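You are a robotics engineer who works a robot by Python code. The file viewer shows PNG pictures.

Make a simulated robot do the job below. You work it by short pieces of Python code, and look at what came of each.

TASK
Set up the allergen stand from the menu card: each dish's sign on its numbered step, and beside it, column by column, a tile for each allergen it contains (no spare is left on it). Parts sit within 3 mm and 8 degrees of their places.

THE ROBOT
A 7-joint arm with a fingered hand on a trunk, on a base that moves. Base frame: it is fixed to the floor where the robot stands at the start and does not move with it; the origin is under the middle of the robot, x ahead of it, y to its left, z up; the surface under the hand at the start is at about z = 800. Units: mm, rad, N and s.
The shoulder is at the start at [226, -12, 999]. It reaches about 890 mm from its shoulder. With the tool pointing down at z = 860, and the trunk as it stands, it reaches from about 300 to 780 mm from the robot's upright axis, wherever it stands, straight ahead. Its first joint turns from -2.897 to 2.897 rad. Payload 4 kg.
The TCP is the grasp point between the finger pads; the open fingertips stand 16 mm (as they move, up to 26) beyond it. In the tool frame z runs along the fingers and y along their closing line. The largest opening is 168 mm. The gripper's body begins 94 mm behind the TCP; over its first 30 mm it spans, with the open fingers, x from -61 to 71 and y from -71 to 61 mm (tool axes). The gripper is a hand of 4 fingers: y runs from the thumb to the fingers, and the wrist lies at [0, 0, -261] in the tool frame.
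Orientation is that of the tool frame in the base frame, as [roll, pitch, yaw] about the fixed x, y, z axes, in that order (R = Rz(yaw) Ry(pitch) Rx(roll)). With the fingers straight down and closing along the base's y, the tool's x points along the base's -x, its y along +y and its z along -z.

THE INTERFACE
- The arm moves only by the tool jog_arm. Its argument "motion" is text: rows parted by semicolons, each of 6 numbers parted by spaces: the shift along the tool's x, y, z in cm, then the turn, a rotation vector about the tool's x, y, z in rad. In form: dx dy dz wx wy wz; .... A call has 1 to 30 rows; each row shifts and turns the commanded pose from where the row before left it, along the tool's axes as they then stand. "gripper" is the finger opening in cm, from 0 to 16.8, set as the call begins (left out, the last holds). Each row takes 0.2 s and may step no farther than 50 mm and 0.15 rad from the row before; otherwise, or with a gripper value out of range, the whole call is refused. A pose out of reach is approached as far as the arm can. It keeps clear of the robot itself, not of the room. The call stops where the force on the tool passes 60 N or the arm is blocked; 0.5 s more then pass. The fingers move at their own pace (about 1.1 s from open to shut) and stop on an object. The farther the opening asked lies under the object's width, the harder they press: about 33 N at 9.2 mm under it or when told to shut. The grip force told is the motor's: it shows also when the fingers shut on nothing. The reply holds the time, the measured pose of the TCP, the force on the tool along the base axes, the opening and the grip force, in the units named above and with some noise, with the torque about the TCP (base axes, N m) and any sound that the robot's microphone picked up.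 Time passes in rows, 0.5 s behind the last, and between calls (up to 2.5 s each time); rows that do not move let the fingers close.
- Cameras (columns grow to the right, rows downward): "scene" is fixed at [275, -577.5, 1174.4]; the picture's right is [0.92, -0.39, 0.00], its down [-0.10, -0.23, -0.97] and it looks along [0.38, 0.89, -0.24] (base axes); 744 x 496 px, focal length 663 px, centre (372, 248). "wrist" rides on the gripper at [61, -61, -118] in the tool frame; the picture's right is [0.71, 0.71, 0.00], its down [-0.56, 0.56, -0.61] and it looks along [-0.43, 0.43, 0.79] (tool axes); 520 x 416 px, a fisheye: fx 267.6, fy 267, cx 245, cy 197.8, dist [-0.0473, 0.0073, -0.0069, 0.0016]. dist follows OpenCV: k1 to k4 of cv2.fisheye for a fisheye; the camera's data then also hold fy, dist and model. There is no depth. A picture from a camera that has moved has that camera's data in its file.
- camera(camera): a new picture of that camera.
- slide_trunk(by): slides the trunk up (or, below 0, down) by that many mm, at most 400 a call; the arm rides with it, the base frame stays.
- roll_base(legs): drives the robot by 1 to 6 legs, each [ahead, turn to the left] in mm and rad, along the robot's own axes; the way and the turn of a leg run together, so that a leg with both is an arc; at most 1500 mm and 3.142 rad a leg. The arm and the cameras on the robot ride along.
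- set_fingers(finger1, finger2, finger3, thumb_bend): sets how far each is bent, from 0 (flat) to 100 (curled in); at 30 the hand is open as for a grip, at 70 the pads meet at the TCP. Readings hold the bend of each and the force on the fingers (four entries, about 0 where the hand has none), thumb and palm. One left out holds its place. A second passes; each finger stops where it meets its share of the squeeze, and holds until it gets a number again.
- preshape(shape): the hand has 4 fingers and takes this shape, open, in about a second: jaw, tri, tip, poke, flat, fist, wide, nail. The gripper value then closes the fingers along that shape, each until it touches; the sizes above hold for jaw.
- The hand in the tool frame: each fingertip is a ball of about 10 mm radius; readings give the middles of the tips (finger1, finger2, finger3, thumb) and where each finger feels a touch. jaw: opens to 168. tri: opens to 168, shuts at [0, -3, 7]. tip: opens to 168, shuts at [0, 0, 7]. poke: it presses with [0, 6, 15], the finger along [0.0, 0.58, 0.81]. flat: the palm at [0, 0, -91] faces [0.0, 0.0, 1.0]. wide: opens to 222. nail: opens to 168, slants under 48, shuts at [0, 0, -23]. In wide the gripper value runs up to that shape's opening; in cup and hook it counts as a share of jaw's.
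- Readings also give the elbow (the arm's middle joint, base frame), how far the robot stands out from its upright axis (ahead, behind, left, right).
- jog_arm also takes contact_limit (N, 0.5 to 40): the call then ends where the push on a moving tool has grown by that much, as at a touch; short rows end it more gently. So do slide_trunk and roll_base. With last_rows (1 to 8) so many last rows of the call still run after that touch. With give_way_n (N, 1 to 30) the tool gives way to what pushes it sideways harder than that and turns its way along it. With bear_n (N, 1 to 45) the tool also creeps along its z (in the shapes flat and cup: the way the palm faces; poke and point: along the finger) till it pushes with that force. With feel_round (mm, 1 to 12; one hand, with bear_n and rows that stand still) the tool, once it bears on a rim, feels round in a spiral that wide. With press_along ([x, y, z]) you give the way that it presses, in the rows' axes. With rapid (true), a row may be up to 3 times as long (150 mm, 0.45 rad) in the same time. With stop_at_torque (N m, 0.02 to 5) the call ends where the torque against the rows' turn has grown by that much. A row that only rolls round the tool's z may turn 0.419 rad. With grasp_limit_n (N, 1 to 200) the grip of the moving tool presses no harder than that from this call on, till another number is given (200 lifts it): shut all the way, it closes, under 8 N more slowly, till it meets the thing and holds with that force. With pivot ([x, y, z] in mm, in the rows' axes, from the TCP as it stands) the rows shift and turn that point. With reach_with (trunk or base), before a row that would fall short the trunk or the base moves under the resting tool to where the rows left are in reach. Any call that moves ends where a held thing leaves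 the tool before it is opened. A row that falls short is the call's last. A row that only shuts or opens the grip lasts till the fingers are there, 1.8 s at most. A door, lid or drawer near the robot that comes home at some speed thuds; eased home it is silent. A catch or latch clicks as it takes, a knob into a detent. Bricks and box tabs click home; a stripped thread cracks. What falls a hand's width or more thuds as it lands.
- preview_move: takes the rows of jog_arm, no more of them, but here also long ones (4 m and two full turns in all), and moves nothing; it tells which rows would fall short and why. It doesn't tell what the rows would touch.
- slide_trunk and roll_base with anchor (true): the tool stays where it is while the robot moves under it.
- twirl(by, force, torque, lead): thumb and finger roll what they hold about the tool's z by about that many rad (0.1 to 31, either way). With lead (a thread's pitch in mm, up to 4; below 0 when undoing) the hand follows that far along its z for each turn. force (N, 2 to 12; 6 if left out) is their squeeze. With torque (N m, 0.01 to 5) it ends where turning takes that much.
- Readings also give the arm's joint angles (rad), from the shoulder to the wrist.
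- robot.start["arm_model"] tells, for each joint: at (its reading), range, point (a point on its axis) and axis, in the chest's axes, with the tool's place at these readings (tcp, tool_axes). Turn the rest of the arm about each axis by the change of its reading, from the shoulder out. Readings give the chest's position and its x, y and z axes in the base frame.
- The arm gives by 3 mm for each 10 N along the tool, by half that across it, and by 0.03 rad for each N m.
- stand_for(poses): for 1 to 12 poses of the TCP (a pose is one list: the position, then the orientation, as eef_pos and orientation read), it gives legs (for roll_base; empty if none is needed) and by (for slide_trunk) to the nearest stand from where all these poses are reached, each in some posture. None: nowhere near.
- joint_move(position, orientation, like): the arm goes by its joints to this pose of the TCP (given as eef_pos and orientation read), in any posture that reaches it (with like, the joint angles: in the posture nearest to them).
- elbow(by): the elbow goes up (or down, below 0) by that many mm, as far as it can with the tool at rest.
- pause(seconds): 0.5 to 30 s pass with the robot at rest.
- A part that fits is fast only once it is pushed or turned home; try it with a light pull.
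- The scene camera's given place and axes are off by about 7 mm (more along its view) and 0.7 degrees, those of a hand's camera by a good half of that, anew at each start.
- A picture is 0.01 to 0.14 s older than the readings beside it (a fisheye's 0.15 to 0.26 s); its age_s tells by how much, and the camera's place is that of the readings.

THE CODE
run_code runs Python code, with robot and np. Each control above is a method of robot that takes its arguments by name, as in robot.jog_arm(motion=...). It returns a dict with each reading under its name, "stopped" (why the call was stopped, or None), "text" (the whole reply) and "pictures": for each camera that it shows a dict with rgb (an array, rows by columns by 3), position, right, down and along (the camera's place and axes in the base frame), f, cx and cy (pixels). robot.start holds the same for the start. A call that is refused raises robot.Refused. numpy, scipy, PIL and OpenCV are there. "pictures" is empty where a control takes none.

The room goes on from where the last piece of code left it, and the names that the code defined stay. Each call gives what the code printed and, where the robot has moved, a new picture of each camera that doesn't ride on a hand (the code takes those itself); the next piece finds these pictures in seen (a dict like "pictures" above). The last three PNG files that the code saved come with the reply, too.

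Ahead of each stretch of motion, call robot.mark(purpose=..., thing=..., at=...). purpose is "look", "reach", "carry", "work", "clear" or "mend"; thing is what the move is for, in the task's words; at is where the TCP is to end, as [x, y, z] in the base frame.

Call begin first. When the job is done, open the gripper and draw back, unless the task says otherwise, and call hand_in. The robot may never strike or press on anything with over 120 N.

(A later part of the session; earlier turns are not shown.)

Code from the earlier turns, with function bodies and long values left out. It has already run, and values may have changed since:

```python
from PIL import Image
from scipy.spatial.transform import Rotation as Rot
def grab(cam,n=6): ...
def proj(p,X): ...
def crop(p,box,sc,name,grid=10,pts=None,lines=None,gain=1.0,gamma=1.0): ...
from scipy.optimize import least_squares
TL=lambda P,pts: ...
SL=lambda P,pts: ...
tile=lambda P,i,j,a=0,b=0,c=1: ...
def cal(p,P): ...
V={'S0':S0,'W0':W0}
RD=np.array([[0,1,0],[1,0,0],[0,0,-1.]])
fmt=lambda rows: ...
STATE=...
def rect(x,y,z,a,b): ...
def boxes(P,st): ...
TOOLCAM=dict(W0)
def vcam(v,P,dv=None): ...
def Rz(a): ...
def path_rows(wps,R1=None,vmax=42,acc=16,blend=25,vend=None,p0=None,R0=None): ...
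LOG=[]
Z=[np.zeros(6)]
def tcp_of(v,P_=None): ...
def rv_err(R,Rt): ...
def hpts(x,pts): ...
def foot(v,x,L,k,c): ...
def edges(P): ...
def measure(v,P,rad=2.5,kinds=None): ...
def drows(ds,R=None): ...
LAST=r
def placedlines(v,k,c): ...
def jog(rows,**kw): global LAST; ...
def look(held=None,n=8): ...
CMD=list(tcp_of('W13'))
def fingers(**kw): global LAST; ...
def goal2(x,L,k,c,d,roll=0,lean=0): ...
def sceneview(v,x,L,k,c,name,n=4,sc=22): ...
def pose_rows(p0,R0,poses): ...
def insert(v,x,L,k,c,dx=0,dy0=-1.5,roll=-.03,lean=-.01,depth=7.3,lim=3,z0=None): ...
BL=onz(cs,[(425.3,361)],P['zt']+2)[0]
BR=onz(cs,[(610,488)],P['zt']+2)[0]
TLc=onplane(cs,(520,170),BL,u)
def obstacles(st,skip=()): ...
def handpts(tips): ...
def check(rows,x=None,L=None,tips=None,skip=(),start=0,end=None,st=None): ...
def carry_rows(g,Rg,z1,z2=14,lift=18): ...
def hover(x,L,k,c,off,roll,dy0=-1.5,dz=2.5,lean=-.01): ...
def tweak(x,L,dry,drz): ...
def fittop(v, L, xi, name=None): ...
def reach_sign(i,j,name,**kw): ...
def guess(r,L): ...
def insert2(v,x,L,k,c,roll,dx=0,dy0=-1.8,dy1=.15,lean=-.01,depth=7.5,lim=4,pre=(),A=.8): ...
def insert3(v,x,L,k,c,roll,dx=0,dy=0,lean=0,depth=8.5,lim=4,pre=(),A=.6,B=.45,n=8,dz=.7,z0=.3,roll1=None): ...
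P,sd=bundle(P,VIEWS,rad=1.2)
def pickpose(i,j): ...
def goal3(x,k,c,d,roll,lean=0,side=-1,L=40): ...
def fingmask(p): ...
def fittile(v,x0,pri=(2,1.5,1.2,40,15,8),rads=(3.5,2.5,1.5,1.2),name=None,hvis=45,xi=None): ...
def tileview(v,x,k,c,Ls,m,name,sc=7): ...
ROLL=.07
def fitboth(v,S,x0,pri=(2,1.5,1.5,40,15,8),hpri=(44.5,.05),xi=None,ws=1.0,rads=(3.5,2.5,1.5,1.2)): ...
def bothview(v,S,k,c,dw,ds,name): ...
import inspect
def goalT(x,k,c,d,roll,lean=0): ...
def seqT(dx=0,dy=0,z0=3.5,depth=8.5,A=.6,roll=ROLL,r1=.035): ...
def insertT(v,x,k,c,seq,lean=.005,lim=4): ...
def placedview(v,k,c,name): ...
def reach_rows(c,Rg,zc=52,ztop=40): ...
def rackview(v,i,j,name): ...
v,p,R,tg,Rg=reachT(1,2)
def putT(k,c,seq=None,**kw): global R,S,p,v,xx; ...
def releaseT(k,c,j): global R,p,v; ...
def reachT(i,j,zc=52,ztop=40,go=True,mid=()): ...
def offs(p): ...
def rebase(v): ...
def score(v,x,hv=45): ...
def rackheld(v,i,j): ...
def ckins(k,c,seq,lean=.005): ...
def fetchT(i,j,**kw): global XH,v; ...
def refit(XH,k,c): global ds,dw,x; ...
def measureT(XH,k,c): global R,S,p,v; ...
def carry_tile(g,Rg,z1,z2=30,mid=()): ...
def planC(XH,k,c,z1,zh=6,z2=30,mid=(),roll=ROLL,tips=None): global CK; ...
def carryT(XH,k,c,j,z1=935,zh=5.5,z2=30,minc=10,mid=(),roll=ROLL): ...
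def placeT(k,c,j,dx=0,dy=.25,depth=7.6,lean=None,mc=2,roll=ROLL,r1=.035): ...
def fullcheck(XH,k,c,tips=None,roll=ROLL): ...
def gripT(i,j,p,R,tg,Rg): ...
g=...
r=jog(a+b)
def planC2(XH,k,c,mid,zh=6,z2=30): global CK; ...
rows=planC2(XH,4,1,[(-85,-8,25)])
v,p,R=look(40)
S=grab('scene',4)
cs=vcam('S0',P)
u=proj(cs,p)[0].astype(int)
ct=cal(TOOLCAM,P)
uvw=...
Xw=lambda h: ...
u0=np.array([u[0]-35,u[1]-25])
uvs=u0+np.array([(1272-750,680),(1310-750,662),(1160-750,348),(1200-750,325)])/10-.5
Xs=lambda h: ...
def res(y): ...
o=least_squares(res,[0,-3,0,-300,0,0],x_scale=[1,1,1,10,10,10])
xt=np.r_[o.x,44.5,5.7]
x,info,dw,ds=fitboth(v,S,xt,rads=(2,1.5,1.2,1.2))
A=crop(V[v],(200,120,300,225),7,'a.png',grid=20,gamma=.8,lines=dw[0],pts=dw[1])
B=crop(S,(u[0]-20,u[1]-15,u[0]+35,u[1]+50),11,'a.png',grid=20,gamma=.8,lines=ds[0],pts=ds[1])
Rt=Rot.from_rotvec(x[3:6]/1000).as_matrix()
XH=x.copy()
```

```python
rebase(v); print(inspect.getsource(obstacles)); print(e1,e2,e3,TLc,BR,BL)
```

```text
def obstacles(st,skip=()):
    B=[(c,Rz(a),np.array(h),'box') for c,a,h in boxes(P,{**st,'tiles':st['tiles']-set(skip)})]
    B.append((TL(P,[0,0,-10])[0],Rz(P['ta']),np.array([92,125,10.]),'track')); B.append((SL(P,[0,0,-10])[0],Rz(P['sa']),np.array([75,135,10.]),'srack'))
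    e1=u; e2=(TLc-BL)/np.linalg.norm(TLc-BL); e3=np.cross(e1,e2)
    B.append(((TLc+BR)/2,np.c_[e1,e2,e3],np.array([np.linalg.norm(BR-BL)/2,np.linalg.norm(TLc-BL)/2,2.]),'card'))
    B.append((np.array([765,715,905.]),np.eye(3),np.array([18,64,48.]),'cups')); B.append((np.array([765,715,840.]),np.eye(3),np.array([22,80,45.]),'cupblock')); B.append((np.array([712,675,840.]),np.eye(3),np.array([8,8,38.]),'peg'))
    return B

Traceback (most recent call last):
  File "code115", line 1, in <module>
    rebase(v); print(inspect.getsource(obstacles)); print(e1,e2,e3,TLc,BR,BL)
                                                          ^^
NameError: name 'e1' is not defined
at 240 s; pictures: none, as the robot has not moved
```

```python
def obstacles(st,skip=()):
    B=[(c,Rz(a),np.array(h),'box') for c,a,h in boxes(P,{**st,'tiles':st['tiles']-set(skip)})]
    B.append((TL(P,[0,0,-10])[0],Rz(P['ta']),np.array([92,125,10.]),'track')); B.append((SL(P,[0,0,-10])[0],Rz(P['sa']),np.array([75,135,10.]),'srack'))
    e1=(BR-BL)/np.linalg.norm(BR-BL); e2=(TLc-BL)/np.linalg.norm(TLc-BL); e3=np.cross(e1,e2)
    B.append(((TLc+BR)/2,np.c_[e1,e2,e3],np.array([np.linalg.norm(BR-BL)/2,np.linalg.norm(TLc-BL)/2,2.]),'card'))
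    B.append((np.array([765,715,905.]),np.eye(3),np.array([18,64,48.]),'cups')); B.append((np.array([765,715,840.]),np.eye(3),np.array([22,80,45.]),'cupblock')); B.append((np.array([712,675,840.]),np.eye(3),np.array([8,8,38.]),'peg'))
    return B
print(BL,BR,TLc)
fullcheck(XH,4,1); fullcheck(XH,4,1,roll=.055)
rows=planC2(XH,4,1,[(-85,-5,25)])
g,Rg=goalT(XH,4,1,(0,0,-8.5),.035); print(g,Rg.round(3))
r=robot.preview_move(motion=fmt(rows+drows([(0,0,-15)],Rg))); print(r['text'])
```

```text
[683.97572682 170.74623382 804.32730891] [ 709.31010346 -165.36068363  804.32730891] [ 833.01867107  181.98048664 1065.00546952]
4 1 {('f3', 'card'): (15.7, 0, 'card', [771, 8, 935]), ('f3', 'x'): (13.2, 12, 'box', [830, 397, 880]), ('f1', 'x'): (8.2, 12, 'box', [826, 404, 973]), ('f2', 'x'): (19.4, 12, 'box', [830, 397, 880]), ('th', 'x'): (21.0, 12, 'box', [830, 397, 880])}
4 1 {('f3', 'card'): (16.9, 0, 'card', [771, 8, 935]), ('f1', 'x'): (8.2, 12, 'box', [826, 404, 973]), ('f3', 'x'): (13.2, 12, 'box', [830, 397, 880]), ('f2', 'x'): (19.4, 12, 'box', [830, 397, 880]), ('th', 'x'): (21.0, 12, 'box', [830, 397, 880])}
12 {('f3', 'card'): (14.2, 10, 'card', [771, 8, 935]), ('held', 'x'): (16.8, 10, 'box', [826, 346, 973])}
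[828.89356386 287.23633381 991.96630805] [[-0.005  0.957 -0.29 ]
 [ 0.999  0.015  0.03 ]
 [ 0.033 -0.29  -0.957]]
would fall short: row 10, 11 (row 10: joint 6 at its end (1 is at the shoulder); short by 19.0 mm and 0.017 rad; no clear posture reaches the last pose from here; it does with the base 100.0 mm ahead and 0.0 to the left; it does with the tool turned by [0.0, -0.262, -0.017] rad about the base axes; with reach_with the robot looks for a place from which the rows are in reach)
fingertips at the last pose, as now bent (base frame): [[833.0, 408.0, 1015.0], [836.0, 285.0, 989.0], [826.0, 212.0, 979.0], [817.0, 285.0, 991.0]]
at 240 s; pictures: scene
```

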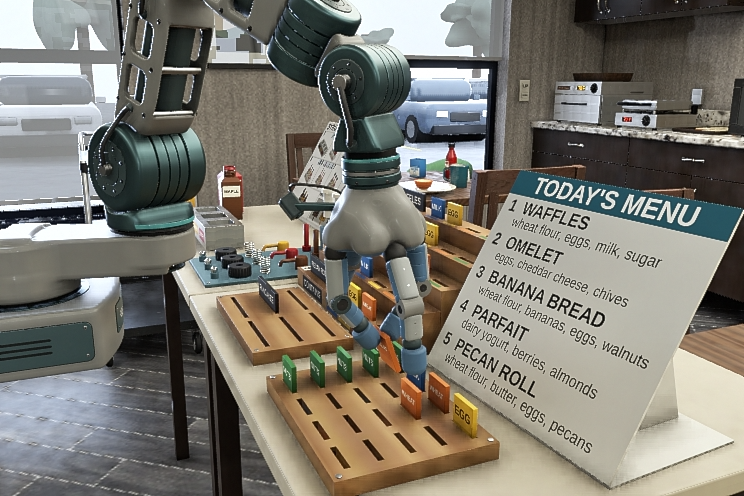

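```python
print([ (j['range']) for j in robot.start['arm_model']['joints']] if isinstance(robot.start['arm_model'],dict) and 'joints' in robot.start['arm_model'] else robot.start['arm_model'])
for ln in (-.05,-.1,-.14,-.18):
    g,Rg=goalT(XH,4,1,(0,1,5),ROLL,ln); p0,R0=CMD
    b=path_rows([g+[-85,-5,25],g+[0,0,18],g],Rg,p0=p0,R0=R0,blend=[80,12],vmax=46)+drows([(0,0,-13)],Rg)
    print(ln,robot.preview_move(motion=fmt(b))['text'][:200])
print([ (round(L_['eef_pos'][0]),round(L_['eef_pos'][2]),L_['orientation'][0],L_['joint angles'],L_['trunk travel left (down, up)']) for L_ in LOG[-60:] if L_['eef_pos'][0]>800][-3:])
```

```text
{'at': [0.06981, -0.23754, -0.4119, 1.91358, -0.00157, 1.63991, -1.40167], 'range': [[-2.86234, 2.86234], [-2.35619, 2.35619], [-1.46608, 2.05949], [0.03491, 2.56563], [-1.46608, 1.46608], [-2.00713, 2.00713], [-3.00197, 3.00197]], 'point': [[60.0, -0.1, -159.7], [225.6, -11.6, -79.7], [225.6, -11.7, 0.1], [154.5, -23.7, 254.8], [360.2, 11.1, 305.3], [433.8, 23.7, 310.4], [433.8, 23.7, 240.4]], 'axis': [[0.0, 0.0001, -1.0], [0.0, 0.0001, -1.0], [-0.1669, 0.986, 0.0001], [-0.1669, 0.986, 0.0001], [0.0681, 0.0116, -0.9976], [-0.1684, 0.9857, 0.0], [0.0, 0.0, -1.0]], 'slides': [False, False, False, False, False, False, False], 'tcp': [433.8, 23.7, 49.7], 'tool_axes': [[-1.0, 0.0, 0.0], [0.0, 1.0, 0.0], [0.0, 0.0, -1.0]]}
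-0.05 would fall short: row 10, 11 (row 10: joint 6 at its end (1 is at the shoulder); short by 4.0 mm and 0.0 rad; no clear posture reaches the last pose from here; it does with the base 100.0 mm ahead and
-0.1 would fall short: row 11 (row 11: joint 6 at its end (1 is at the shoulder); short by 16.0 mm and 0.017 rad; no clear posture reaches the last pose from here; it does with the base 100.0 mm ahead and 
-0.14 would fall short: row 11 (row 11: the arm can't take that pose from this posture; short by 5.0 mm and 0.0 rad; another posture of the arm reaches the last pose; with reach_with the robot looks for a p
-0.18 would fall short: row 10, 11 (row 10: the arm can't take that pose from this posture; short by 42.0 mm and 0.017 rad; another posture of the arm reaches the last pose; with reach_with the robot looks 
[(827, 1007, 3.094, [-0.131, 0.265, 0.642, 1.058, -0.389, 1.389, 0.243], [-562.0, 28.0]), (823, 996, 3.064, [-0.25, 0.372, 0.593, 1.173, -0.143, 1.299, 0.0], [-562.0, 28.0]), (824, 996, 3.064, [-0.251, 0.372, 0.593, 1.173, -0.136, 1.299, -0.005], [-562.0, 28.0])]
at 240 s; pictures: scene
```

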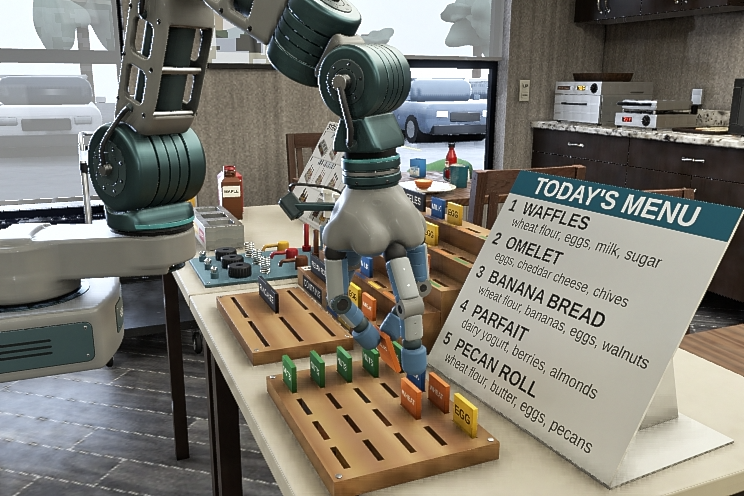

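```python
def rslot(i,j): return tile(P,i,j)-[0,0,33]
def goalR(x,i,j,d,roll,lean=0):
    Rg=Rz(P['ta'])@Rot.from_euler('xy',[roll,lean]).as_matrix()@RD@Rot.from_rotvec(x[3:6]/1000).as_matrix().T
    return rslot(i,j)+Rz(P['ta'])@[d[0],-20+d[1],d[2]]-Rg@hpts(x,[(-20,0,x[6])])[0],Rg
for i_ in (2,1,0):
    g,Rg=goalR(XH,i_,1,(0,1,5.5),ROLL,-.02); p0,R0=CMD
    b=path_rows([g+[0,0,25],g],Rg,p0=p0,R0=R0,blend=[15],vmax=25)+pose_rows(g,Rg,[goalR(XH,i_,1,(0,0,-7.5),.035,-.02)])
    print(i_,len(b),check(b,XH,40,end=len(b)-3),check(b),robot.preview_move(motion=fmt(b))['text'][:300])
```

```text
2 5 {('held', 'x'): (24.0, 1, 'box', [585, 19, 838])} {('f2', 'x'): (0.1, 4, 'box', [585, 19, 838]), ('f3', 'x'): (13.2, 4, 'track', [549, 48, 812]), ('f1', 'x'): (8.6, 4, 'box', [548, 135, 838]), ('th', 'x'): (20.8, 4, 'track', [549, 48, 812])} every row is in reach
fingertips at the last pose, as now bent (base frame): [[554.0, 141.0, 877.0], [557.0, 18.0, 855.0], [547.0, -56.0, 848.0], [538.0, 18.0, 857.0]]
1 5 {} {('f1', 'x'): (10.0, 4, 'box', [512, 135, 838]), ('f3', 'x'): (14.6, 4, 'track', [549, 48, 812]), ('f2', 'x'): (17.1, 4, 'box', [585, 19, 838]), ('th', 'x'): (22.2, 4, 'track', [549, 48, 812])} every row is in reach
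fingertips at the last pose, as now bent (base frame): [[518.0, 141.0, 877.0], [521.0, 18.0, 855.0], [511.0, -56.0, 848.0], [502.0, 18.0, 857.0]]
0 6 {} {('f1', 'x'): (10.8, 5, 'box', [476, 135, 838]), ('f3', 'x'): (15.4, 5, 'track', [549, 48, 812]), ('f2', 'x'): (21.8, 5, 'track', [549, 48, 812]), ('th', 'x'): (23.0, 5, 'track', [549, 48, 812])} every row is in reach
fingertips at the last pose, as now bent (base frame): [[482.0, 141.0, 877.0], [485.0, 18.0, 855.0], [475.0, -56.0, 848.0], [466.0, 18.0, 857.0]]
at 240 s; pictures: scene
```

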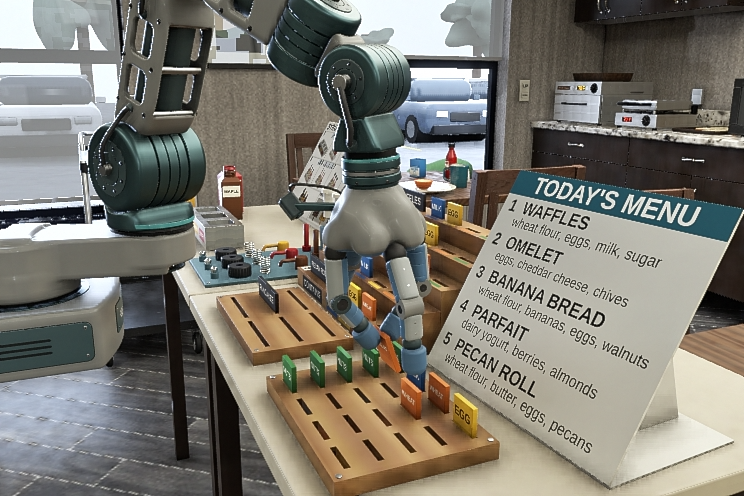

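```python
g,Rg=goalR(XH,1,1,(0,1,7),ROLL,-.01); g=g-offs(g); p0,R0=CMD[0].copy(),CMD[1].copy()
b=path_rows([g+[0,0,25],g+[0,0,6]],Rg,p0=p0,R0=R0,blend=[15],vmax=20,acc=10)+path_rows([g],Rg,p0=g+[0,0,6],R0=Rg,vmax=4,acc=6)
robot.mark(purpose='mend',thing='WHEAT tile',at=goalR(XH,1,1,(0,0,-8),.035)[0].round(0).tolist())
jog(b+Z+Z)
v,p,R=look(40); S=grab('scene',4)
x,info,dw,ds=fitboth(v,S,XH); print(x.round(1),info)
def footR(v,x,i,j):
    p,R=tcp_of(v); return (p+hpts(x,[(-20,0,x[6]),(20,0,x[6]),(0,0,0)])@R.T-rslot(i,j))@Rz(P['ta'])
print(footR(v,x,1,1).round(1))
def rview(v,S,i,j,dw,ds):
    cv=vcam(v,P); cs=vcam('S0',P); sl=[rslot(a_,b_)+np.linspace(*e,6)@Rz(P['ta']).T for e in rect(0,0,0,3.5,20.5) for a_ in range(4) for b_ in range(3)]
    A=crop(V[v],(205,105,315,225),6,'a.png',grid=20,gamma=.8,lines=(dw[0] if dw else [])+[proj(cv,e) for e in sl],pts=dw[1] if dw else None)
    uu=proj(cs,rslot(i,j))[0].astype(int); box=(uu[0]-30,uu[1]-55,uu[0]+30,uu[1]+17)
    B=crop(S,box,10,'a.png',gamma=.8,lines=(ds[0] if ds else [])+[proj(cs,e) for e in sl],pts=ds[1] if ds else None)
    Image.fromarray(np.hstack([A[:720],B[:720]])).save('a.png')
rview(v,S,1,1,dw,ds)
```

```text
t 241.6 pos [513.7, 18.8, 873.7] ori [-2.859, -0.065, 1.573] F [0.1, 0.3, 0.5] T [0.01, 0.03, 0.01] w 110.4 gf 15.2 ff [0.1, 15.1, 0.0, 0.0, 15.0, 0.1] stop None
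W96 (71, np.float64(0.18)) tcp [515.3  19.1 872.5] vis-cmd [-0.7  1.8  2.4] [ 0.6 -3.8 -3.5] vis-eef [ 1.6  0.3 -1.2]
[  -0.6   -1.2   -1.2 -303.2   -2.3   -6.3   44.5    5.7] [(0, 7, -0.14), (1, 13, 0.29), (2, 5, 0.27), (3, 7, -0.1), (5, 4, -0.04), (6, 6, 0.05), (7, 9, -0.05), (8, 6, 0.08), (9, 6, 0.25), (10, 4, 0.55), (11, 3, 0.51), (12, 2, 0.16), (13, 6, -0.35)]
[[  2.6 -17.4   6.6]
 [  2.4  22.5   9.3]
 [  1.5  -0.5  52.3]]
at 242 s; pictures: scene, a.png
```

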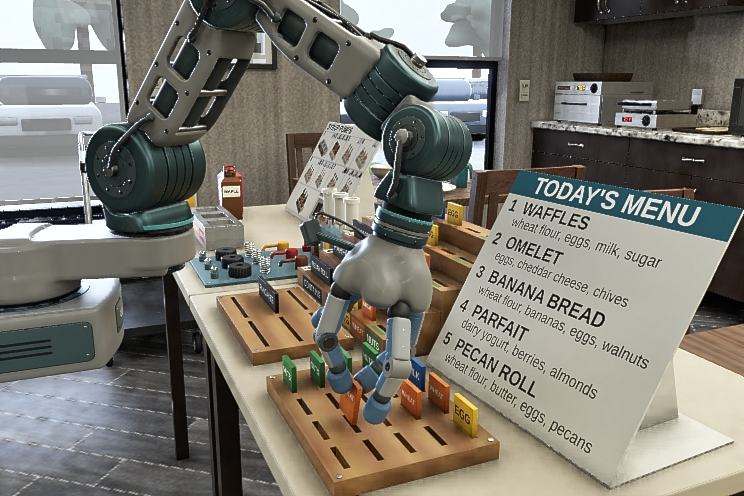

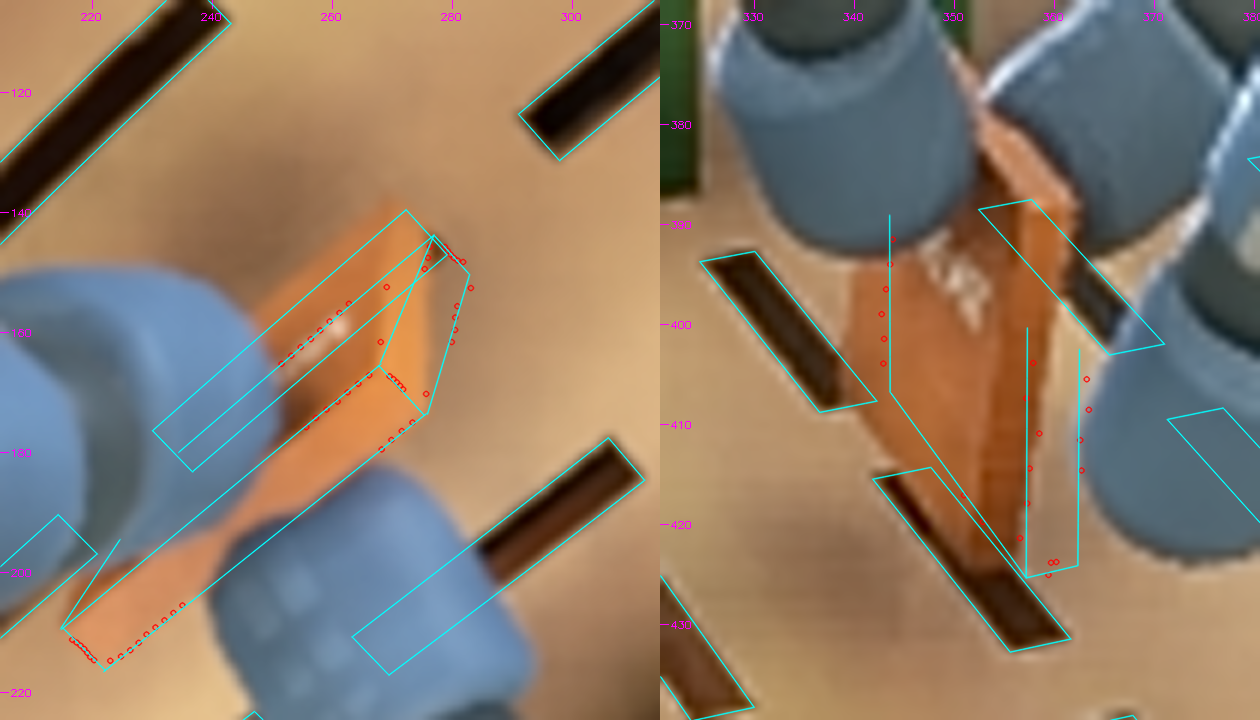

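```python
print(LAST['bend'],LAST['fingertips'],LAST['touch'])
C=[]
for dy,t in [(-1,-200),(-1,-150),(-1,-100),(-.3,-150),(-1.7,-150)]:
    xi=XH.copy(); xi[1]=dy; xi[3]=t; q=fitboth(v,S,xi); C.append((score(v,q[0]),q))
print([round(c_[0]) for c_ in C]); x,info,dw,ds=max(C,key=lambda c_:c_[0])[1]; print(x.round(1),info); print(footR(v,x,1,1).round(1)); rview(v,S,1,1,dw,ds)
```

```text
[5.0, 71.0, 48.0, 69.0] [[123.7, -0.2, -11.9], [0.3, 8.4, 4.4], [-56.1, 0.4, 9.3], [-0.2, -10.2, 5.2]] [None, [0.3, 1.7, 4.6], None, [0.4, -4.2, 5.9]]
[84, 84, 84, 84, 84]
[  -0.2   -1.9   -2.3 -160.3  -11.     5.8   44.5    5.7] [(0, 7, -0.04), (1, 16, -0.1), (2, 5, 0.16), (3, 7, 0.68), (5, 12, 0.2), (6, 12, 0.23), (7, 14, -0.1), (8, 6, -0.21), (9, 6, -0.05), (10, 6, -0.1), (11, 3, 0.04), (12, 6, 0.04), (13, 5, 0.14)]
[[ -4.4 -17.6   8.4]
 [ -4.2  22.4  10.7]
 [  1.1  -0.1  53.6]]
at 242 s; pictures: a.png
```

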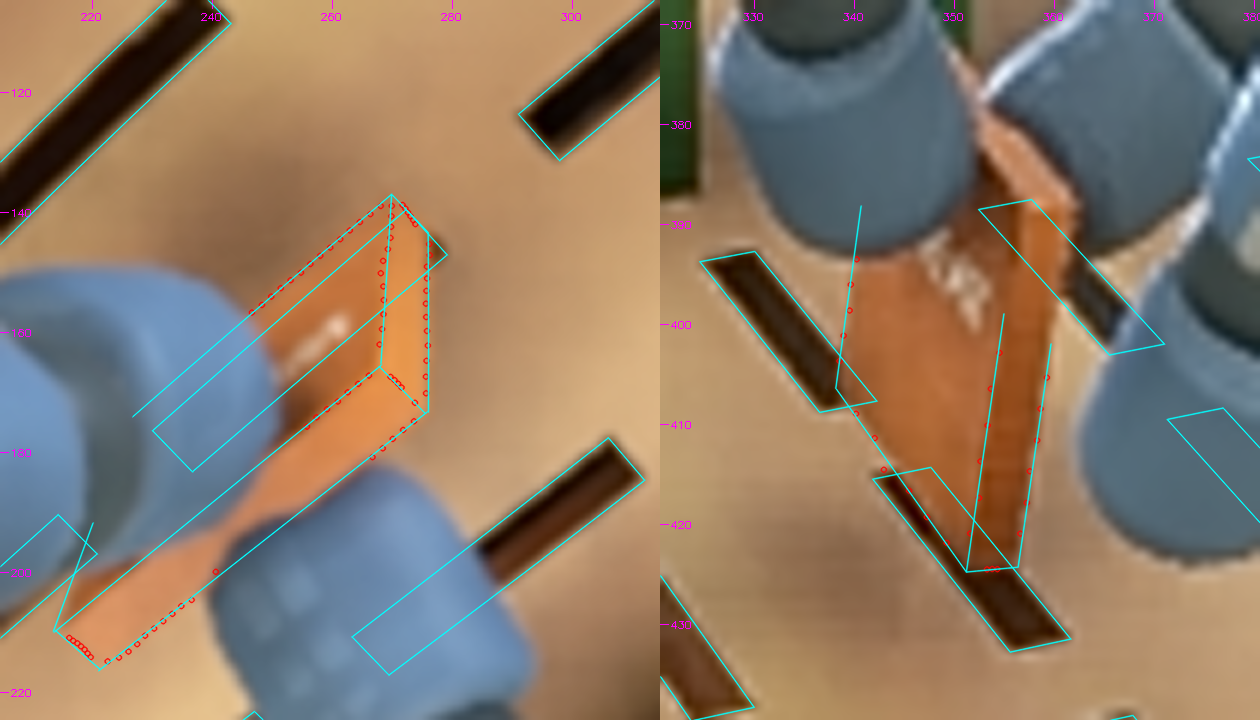

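```python
XH=x.copy()
g,Rg=goalR(XH,1,1,(0,1,5),ROLL,0)
jog(path_rows([g],Rg,p0=p,R0=R,vmax=2.6,acc=3)+Z+Z)
v,p,R=look(40); S=grab('scene',4); print(LAST['bend'],LAST['fingertips'])
C=[]
for dy,t in [(0,0),(0,50),(0,-50),(1,100)]:
    xi=XH.copy(); xi[1]+=dy; xi[3]+=t; q=fitboth(v,S,xi); C.append((score(v,q[0]),q))
print([round(c_[0]) for c_ in C]); x,info,dw,ds=max(C,key=lambda c_:c_[0])[1]; print(x.round(1),info); print(footR(v,x,1,1).round(1)); rview(v,S,1,1,dw,ds)
```

```text
t 242.6 pos [516.4, 15.8, 870.7] ori [-2.983, -0.082, 1.574] F [0.1, 0.2, -0.6] T [0.0, 0.0, 0.0] w 110.4 gf 15.5 ff [0.0, 15.0, 0.0, 0.0, 15.0, 0.1] stop None
W97 (75, np.float64(0.2)) tcp [515.8  16.1 869.4] vis-cmd [0.5 0.7 2. ] [-0.7 -1.1 -8.1] vis-eef [-0.6  0.3 -1.3]
[5.0, 71.0, 48.0, 69.0] [[123.7, -0.2, -11.9], [0.3, 8.4, 4.4], [-56.1, 0.4, 9.3], [-0.2, -10.2, 5.2]]
[89, 65, 89, 99]
[ -0.2  -1.6  -2.1 -89.8  40.4 -23.3  44.5   5.7] [(0, 7, 0.14), (1, 12, 0.01), (2, 8, -0.28), (3, 6, -0.68), (5, 13, -0.49), (6, 15, -0.21), (7, 16, 0.06), (8, 6, 0.09), (9, 6, 0.56), (10, 6, 0.53), (11, 3, 0.52), (12, 4, 0.53), (13, 4, 0.46)]
[[ -1.4 -17.7   3.6]
 [ -2.2  22.    8.5]
 [  1.4  -3.2  50.1]]
at 243 s; pictures: scene, a.png
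```

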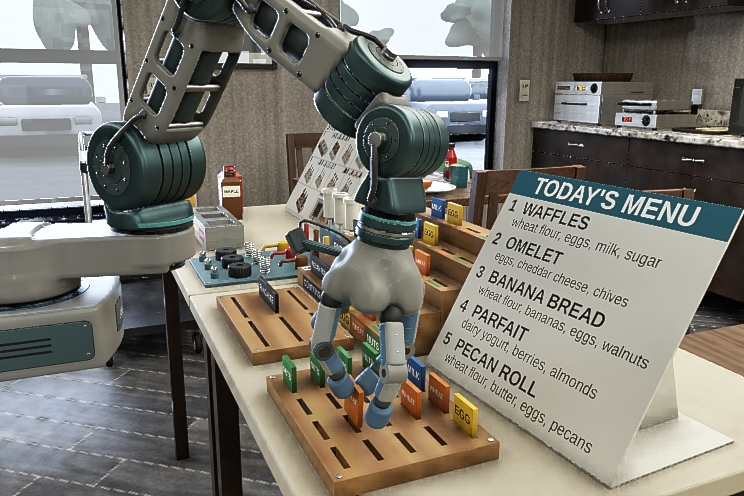

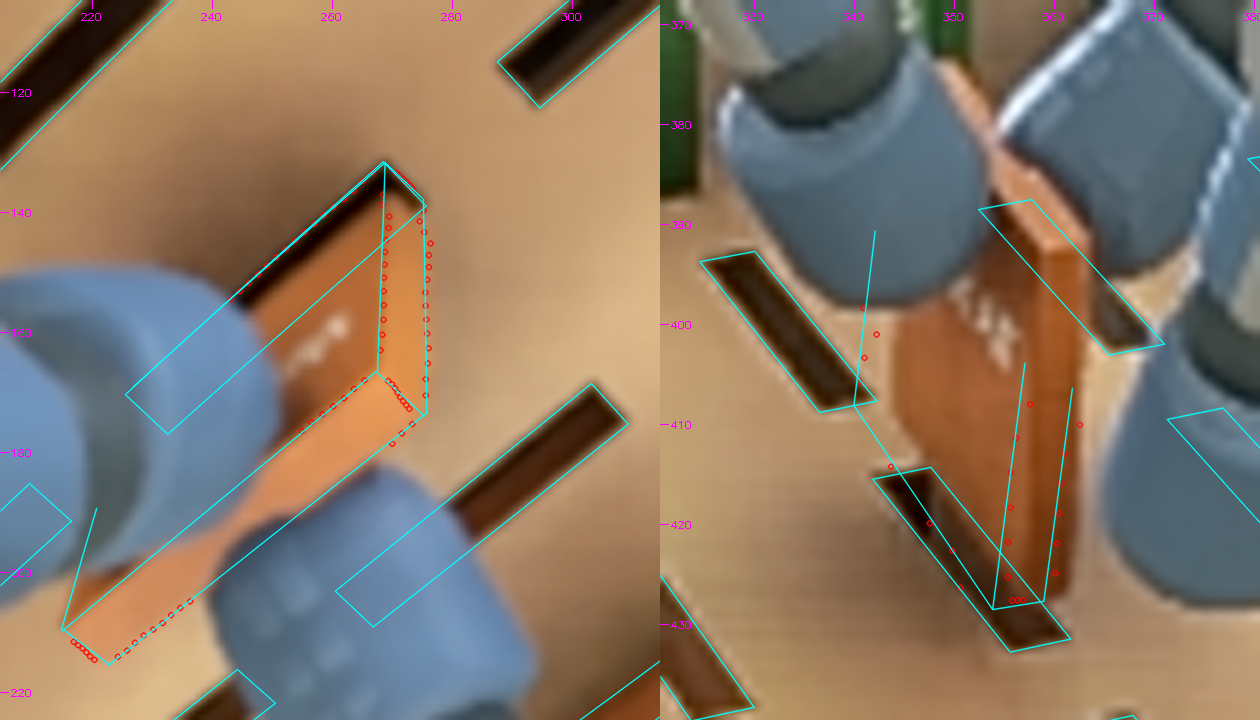

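```python
x,info,dw,ds=C[0][1]; print(x.round(1),info); print(footR(v,x,1,1).round(1)); rview(v,S,1,1,dw,ds)
```

```text
[  -0.4   -1.8   -2.5 -154.9   -0.4   -3.9   44.5    5.7] [(0, 7, -0.03), (1, 13, 0.15), (2, 8, -0.37), (3, 7, 0.82), (5, 12, 0.21), (6, 13, 0.07), (7, 14, 0.18), (8, 6, 0.12), (9, 6, 0.23), (10, 6, 0.04), (11, 3, 0.17), (12, 6, -0.38), (13, 4, 0.47)]
[[  1.  -19.8   4.5]
 [  0.9  20.1   7.7]
 [  1.3  -3.4  50.5]]
at 243 s; pictures: a.png
```

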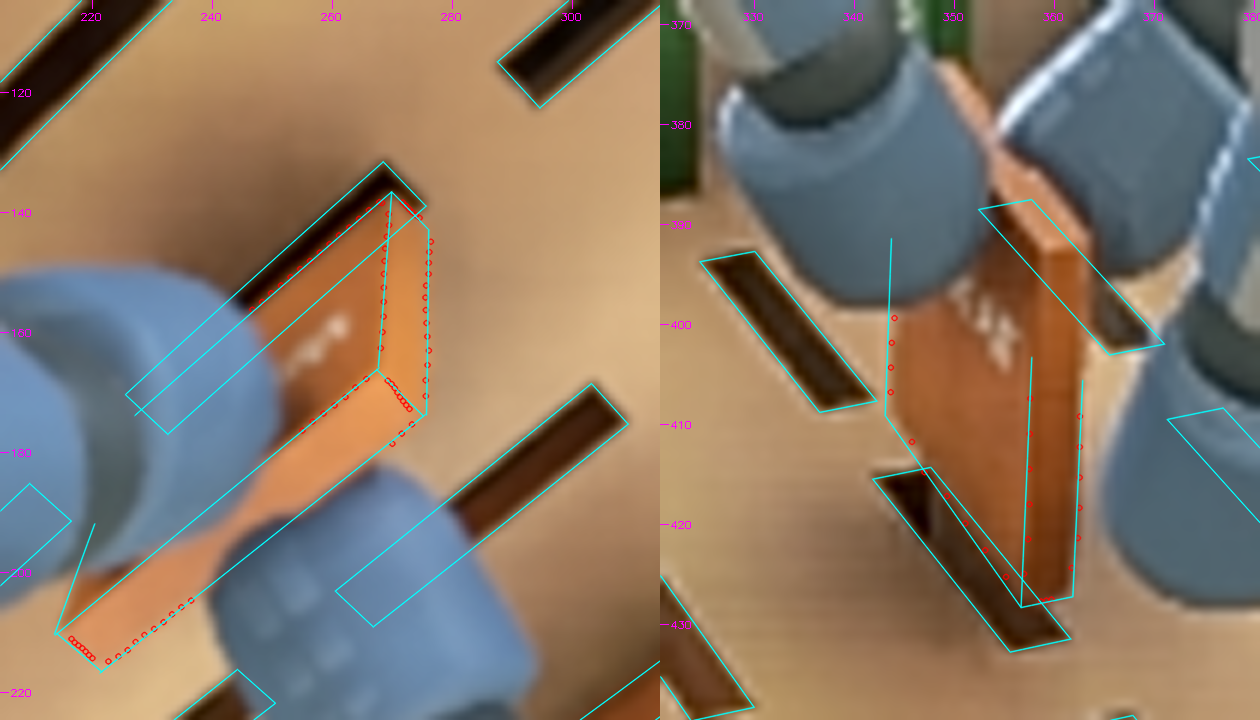

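```python
sq=seqT(dx=-.1,dy=.25,z0=3.0,depth=9.8,r1=.03)
rows=pose_rows(p,R,[goalR(x,1,1,d,ro,0) for d,ro in sq]); print(check(rows))
r=jog(rows,contact_limit=4)
v,p,R=look(40); S=grab('scene',4)
xx=fittile(v,x,hvis=30,pri=(1,.5,.7,40,25,10)); xx[6]=44.5; print(xx.round(1)); print(footR(v,xx,1,1).round(1)); rview(v,S,1,1,None,None)
```

```text
{('f1', 'x'): (3.1, 11, 'box', [512, 135, 838]), ('f3', 'x'): (9.6, 11, 'track', [549, 48, 812]), ('f2', 'x'): (14.9, 11, 'track', [549, 48, 812]), ('th', 'x'): (17.0, 11, 'track', [549, 48, 812])}
t 245.5 pos [514.2, 17.2, 855.5] ori [-2.987, -0.038, 1.576] F [0.4, 0.5, -0.2] T [-0.01, -0.01, 0.01] w 110.4 gf 15.1 ff [0.1, 15.2, 0.0, 0.0, 14.9, 0.0] stop None
W98 (57, np.float64(0.17)) tcp [513.5  17.8 855.3] vis-cmd [-0.3  0.3  3.2] [ 6.2 -3.5 -1.9] vis-eef [-0.7  0.6 -0.2]
[  -0.2   -1.6   -2.1 -125.5   24.5   -8.2   44.5    5.7]
[[ -1.9 -18.6  -9.6]
 [ -2.2  21.4  -7.1]
 [ -0.9  -1.4  36. ]]
at 246 s; pictures: scene, a.png
```

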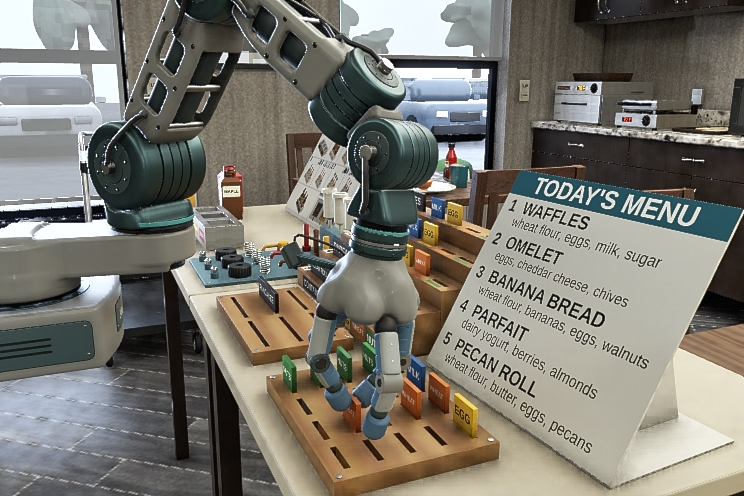

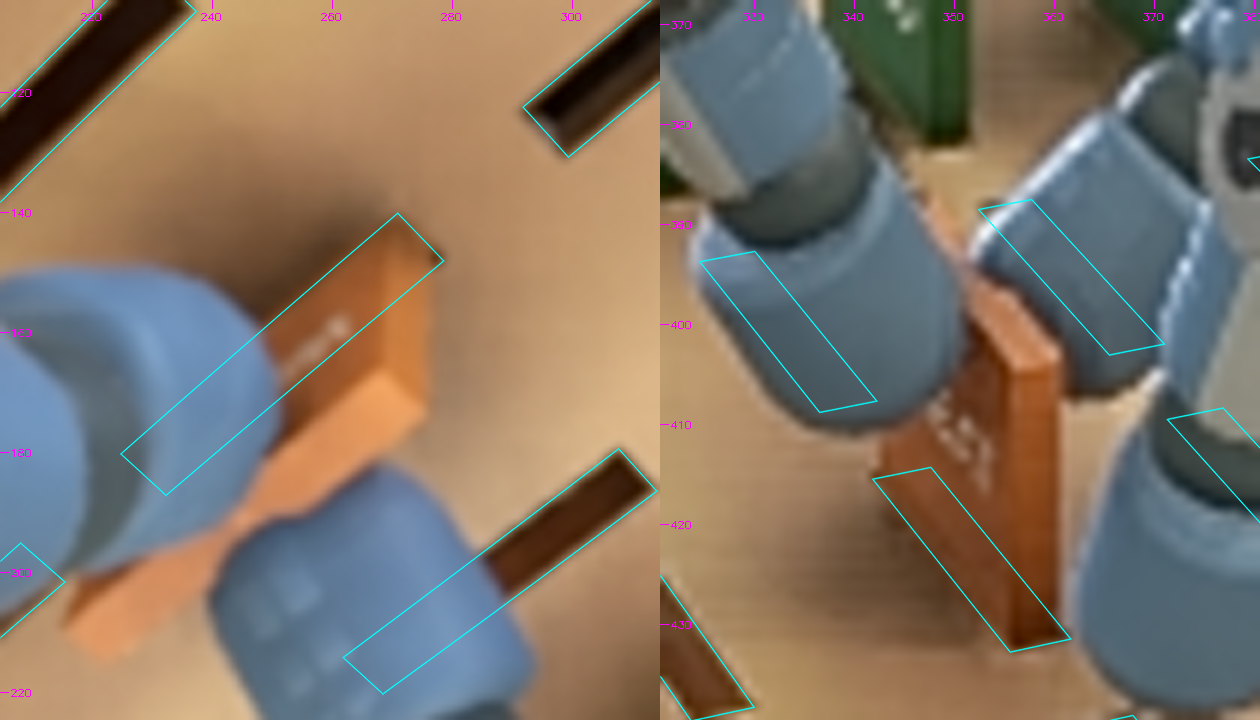

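```python
tg,Rg=pickpose(1,1)
robot.mark(purpose='mend',thing='WHEAT tile',at=tg.round(0).tolist())
fingers(finger2=68,thumb_bend=67); STATE['tiles'].add((1,1))
v,p,R=look()
rows=path_rows([tg+[.6,0,.9]],Rg,p0=p,R0=R,vmax=2,acc=2); print(len(rows))
rows=pose_rows(p,R,[(p+(tg+[.6,0,.9]-p)*s,Rot.from_rotvec(Rot.from_matrix(Rg@R.T).as_rotvec()*s).as_matrix()@R) for s in (.2,.5,.8,1)])
r=jog(rows+Z,contact_limit=3)
v,p,R=look(); print(np.round(p-tg,1),rv_err(R,Rg),LAST['bend'],LAST['finger forces']); _=rackview(v,1,1,'c.png')
```

```text
t 246.7 pos [514.2, 17.2, 855.5] ori [-2.987, -0.038, 1.576] F [0.2, 0.3, -0.7] T [-0.01, 0.02, 0.02] w 111.2 gf 0.1 ff [0.0, 0.0, 0.0, 0.0, 0.0, 0.1] stop None
[5.0, 68.0, 50.0, 67.0] [[123.7, -0.2, -11.9], [-0.7, 14.2, 7.2], [-52.4, 0.0, 7.2], [0.0, -16.1, 6.8]] None
W99 (68, np.float64(0.26)) tcp [513.4  17.7 854.9] vis-cmd [-0.4  0.2  2.7] [ 5.4 -2.2 -1.6] vis-eef [-0.8  0.5 -0.6]
2
t 248.0 pos [510.9, 18.0, 855.8] ori [3.068, 0.01, 1.57] F [0.5, -0.9, 0.0] T [0.02, -0.03, -0.02] w 111.2 gf 0.1 ff [0.1, 0.0, 0.0, 0.1, 0.0, 0.0] stop None
W100 (66, np.float64(0.27)) tcp [510.5  18.9 854.2] vis-cmd [-0.8  0.3  1.9] [-1.7  4.2 -3.3] vis-eef [-0.4  0.9 -1.6]
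[0.2 0.1 0.1] [-7.1  6.5 -1.7] [5.0, 68.0, 50.0, 67.0] [0.1, 0.0, 0.0, 0.1, 0.0, 0.0]
at 248 s; pictures: scene, c.png
```

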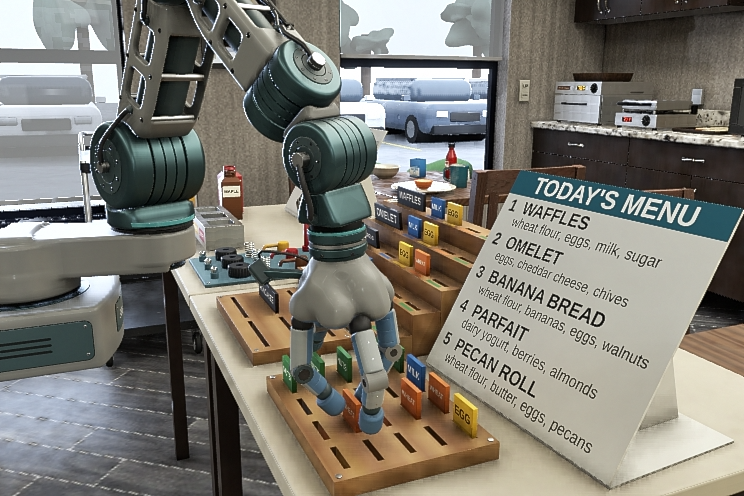

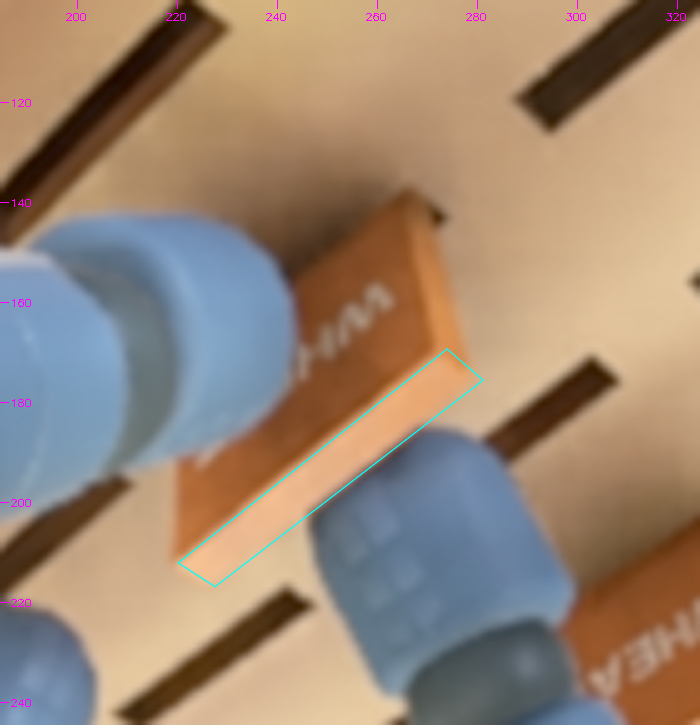

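```python
fingers(finger2=74,thumb_bend=71.5); STATE['tiles'].discard((1,1))
v,p,R=look(40); x0,XH=rackheld(v,1,1); XH[6]=44.5; print(x0.round(1),XH.round(1)); rebase(v); _=rackview(v,1,1,'c.png')
fullcheck(XH,4,1); rows,g=planC(XH,4,1,950,zh=7,mid=[(-85,-8,22)])
print(robot.preview_move(motion=fmt(rows+drows([(0,0,-15)],goalT(XH,4,1,(0,0,0),ROLL)[1])))['text'])
```

```text
t 249.2 pos [511.1, 18.1, 855.7] ori [3.068, 0.01, 1.572] F [0.3, -0.2, 0.2] T [0.02, 0.02, -0.02] w 110.3 gf 13.9 ff [0.0, 14.0, 0.0, 0.0, 14.0, 0.0] stop None
[5.0, 70.0, 50.0, 71.0] [[123.7, -0.2, -11.9], [-0.5, 10.9, 4.9], [-52.4, 0.0, 7.2], [0.3, -9.1, 5.3]] [None, [0.2, 3.8, 4.6], None, [0.0, -1.7, 5.4]]
W101 (61, np.float64(0.26)) tcp [511.   19.1 854.2] vis-cmd [-0.4  0.5  1.9] [-2.8  1.  -2.4] vis-eef [-0.1  1.  -1.5]
[49, 74, 74, 74, 30]
[-0.3  2.2 -1.  71.7  8.2 -0.4] [-1.4  2.6  0.2 75.4  9.9 -6.9 44.5  5.7]
4 1 {('f3', 'card'): (15.8, 9, 'card', [771, 8, 935]), ('f1', 'x'): (9.1, 12, 'box', [826, 404, 973]), ('f3', 'x'): (19.1, 12, 'box', [830, 397, 880]), ('th', 'x'): (21.7, 12, 'box', [830, 397, 880]), ('f2', 'x'): (23.6, 12, 'box', [830, 397, 880])}
3 14 2 {('held', 'x'): (17.0, 15, 'box', [826, 346, 973]), ('f3', 'card'): (18.8, 15, 'card', [771, 8, 935])}
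every row is in reach
fingertips at the last pose, as now bent (base frame): [[824.0, 407.0, 1019.0], [835.0, 284.0, 995.0], [824.0, 233.0, 989.0], [815.0, 285.0, 993.0]]
at 249 s; pictures: scene, c.png
```

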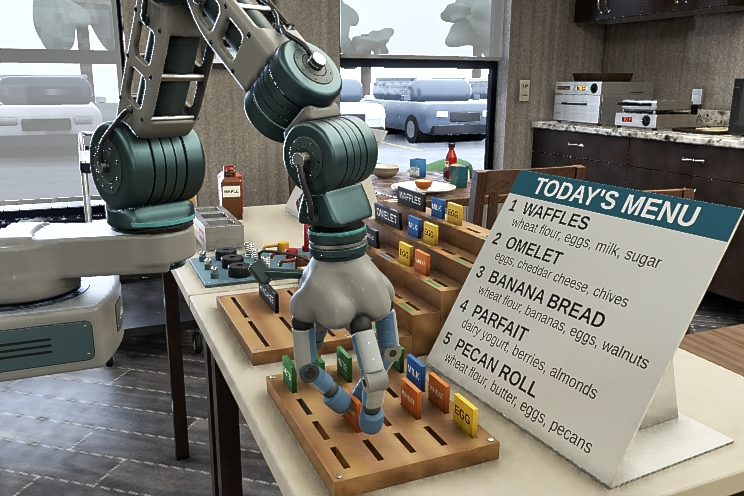

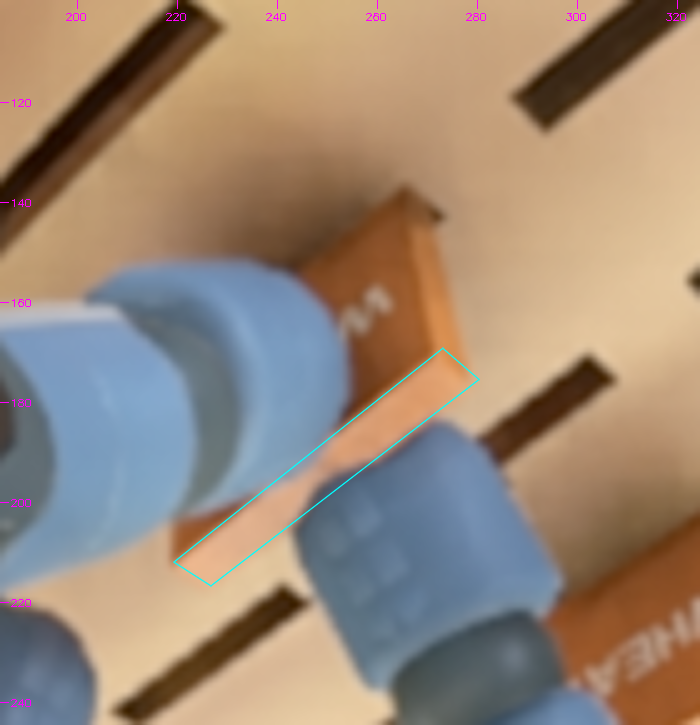

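```python
carryT(XH,4,1,1,950,zh=7,mid=[(-85,-8,22)],minc=14); print(LAST['bend'],LAST['finger forces'])
```

```text
3 14 2 {('held', 'x'): (17.0, 15, 'box', [826, 346, 973]), ('f3', 'card'): (18.8, 15, 'card', [771, 8, 935])}
t 253.7 pos [823.0, 284.7, 1014.9] ori [3.07, -0.065, 1.561] F [0.1, -0.4, 0.1] T [-0.01, 0.02, 0.04] w 110.2 gf 13.9 ff [0.1, 13.6, 0.0, 0.0, 13.7, 0.0] stop None
W102 (366, np.float64(0.23)) tcp [ 823.4  285.7 1014.1] vis-cmd [ 0.3 -2.   5.8] [ 5.4 -0.4 -7. ] vis-eef [ 0.4  1.  -0.8]
[125, 125, 125, 125, 125, 125, 125, 125]
[-1.7  3.1 -0.8 80.8  9.5 -1.9 44.5  5.7] [(0, 12, -0.01), (1, 10, 0.0), (2, 6, -0.17), (3, 5, -0.15), (4, 1, -0.34), (5, 19, -0.23), (6, 19, -0.07), (7, 15, -0.24), (8, 5, -0.84), (9, 6, -0.57), (10, 6, -0.12), (11, 3, -0.83), (12, 6, 0.55), (13, 6, -0.41)]
[[ -0.6 -20.9  12.3]
 [ -0.1  19.   15.3]
 [  0.1  -4.3  58.1]]
[5.0, 70.0, 50.0, 73.0] [0.1, 13.6, 0.0, 0.0, 13.7, 0.0]
at 254 s; pictures: scene, a.png
```

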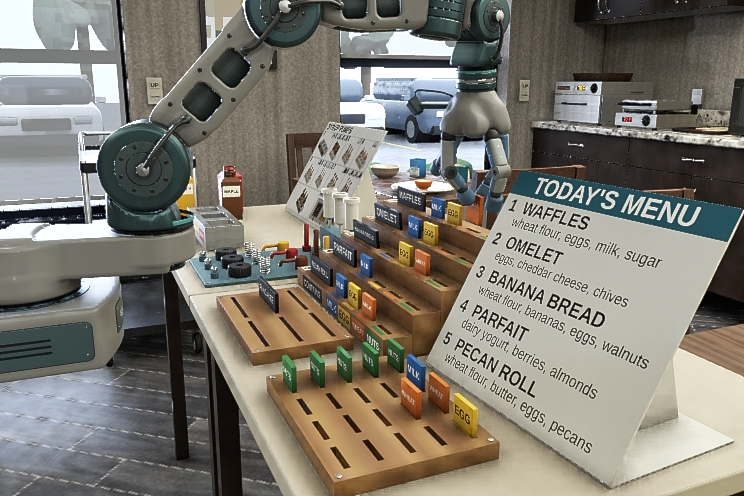

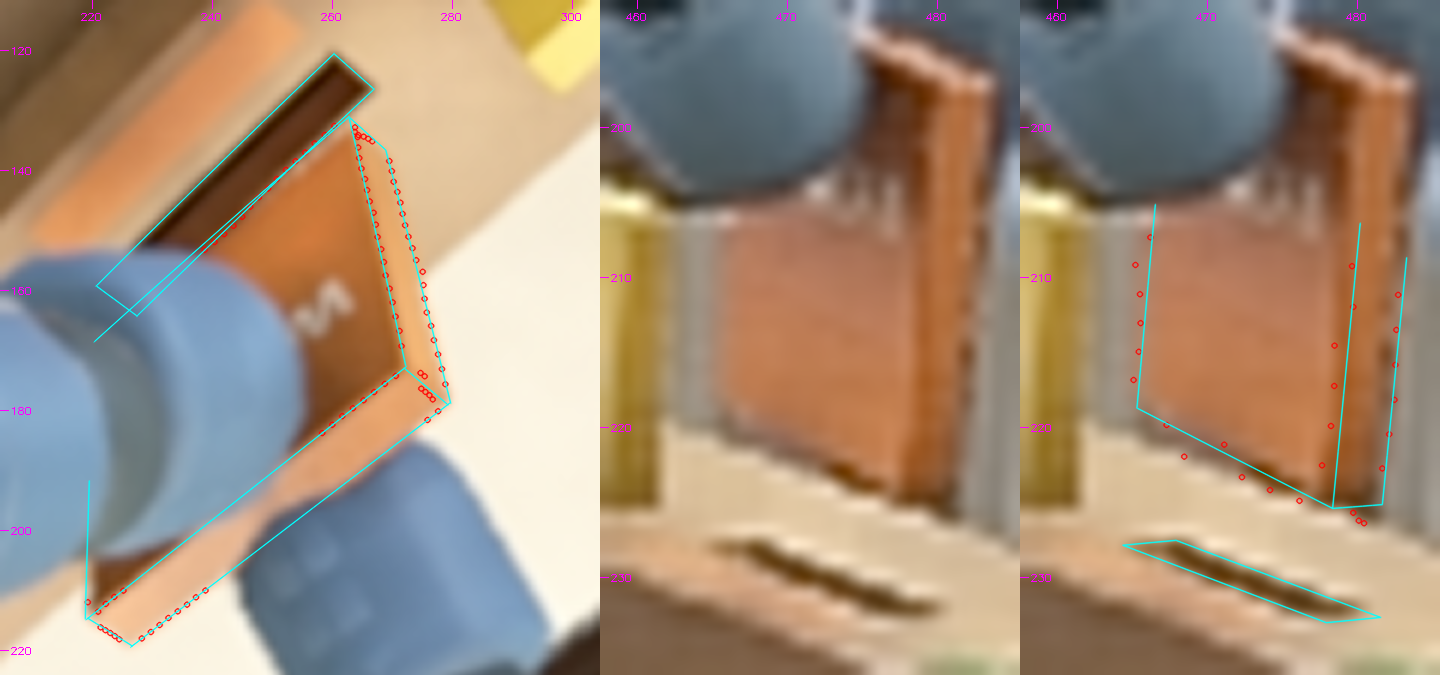

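```python
placeT(4,1,1,dx=0,dy=.3,depth=8.8,lean=0,mc=2.0)
```

```text
{('f1', 'x'): (0.5, 11, 'box', [826, 404, 973]), ('f3', 'card'): (18.1, 0, 'card', [771, 8, 935]), ('f3', 'x'): (11.3, 11, 'box', [830, 397, 880]), ('th', 'x'): (14.2, 11, 'box', [830, 397, 880]), ('f2', 'x'): (15.5, 11, 'box', [830, 397, 880])}
NOT MOVED
at 254 s; pictures: none, as the robot has not moved
```

```python
def ckins(k,c,seq,lean=.005):
    p,R=tcp_of(v); rows=pose_rows(p,R,[goalT(x,k,c,d,ro,lean) for d,ro in seq]); save=[CMD[0].copy(),CMD[1].copy()]
    try: CMD[0],CMD[1]=p,R; o=check(rows)
    finally: CMD[0],CMD[1]=save
    print(o); return min([q[0] for q in o.values()]+[99])
placeT(4,1,1,dx=0,dy=.3,depth=8.6,lean=0,mc=3.0)
```

```text
{('f3', 'card'): (16.0, 0, 'card', [771, 8, 935]), ('f1', 'x'): (7.1, 11, 'box', [826, 404, 973]), ('f3', 'x'): (17.1, 11, 'box', [830, 397, 880]), ('th', 'x'): (20.2, 11, 'box', [830, 397, 880]), ('f2', 'x'): (21.6, 11, 'box', [830, 397, 880])}
t 256.6 pos [823.0, 287.3, 992.2] ori [3.06, -0.03, 1.572] F [-0.5, 0.0, -0.7] T [0.08, 0.01, 0.02] w 110.2 gf 13.5 ff [0.0, 13.5, 0.0, 0.0, 13.5, 0.1] stop None
W103 (336, np.float64(0.29)) tcp [823.1 287.3 993.3] vis-cmd [ 0.2 -3.4  6.8] [19.9 -1.7 -7.1] vis-eef [ 0.1 -0.   1.1]
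[ -1.3   3.1  -0.8 104.1   6.4  -2.1  44.5   5.7]
[[ -1.  -20.2  -7.9]
 [ -1.   19.7  -6.1]
 [ -0.1  -2.3  37.5]]
True
t 257.8 pos [823.1, 287.3, 992.5] ori [3.06, -0.028, 1.572] F [0.0, -1.1, -0.6] T [-0.01, 0.0, 0.02] w 111.5 gf 0.1 ff [0.0, 0.0, 0.0, 0.0, 0.0, 0.0] stop None
[5.0, 68.0, 50.0, 67.0] [[123.7, -0.2, -11.9], [-0.1, 14.1, 6.6], [-52.4, 0.0, 7.2], [-0.2, -16.1, 6.4]] None
W104 (331, np.float64(0.28)) tcp [823.3 287.3 991.7] vis-cmd [ 0.3 -3.3  5.1] [ 9.2 -1.8 -6.7] vis-eef [ 0.2  0.  -0.8]
at 258 s; pictures: scene, a.png, b.png
```

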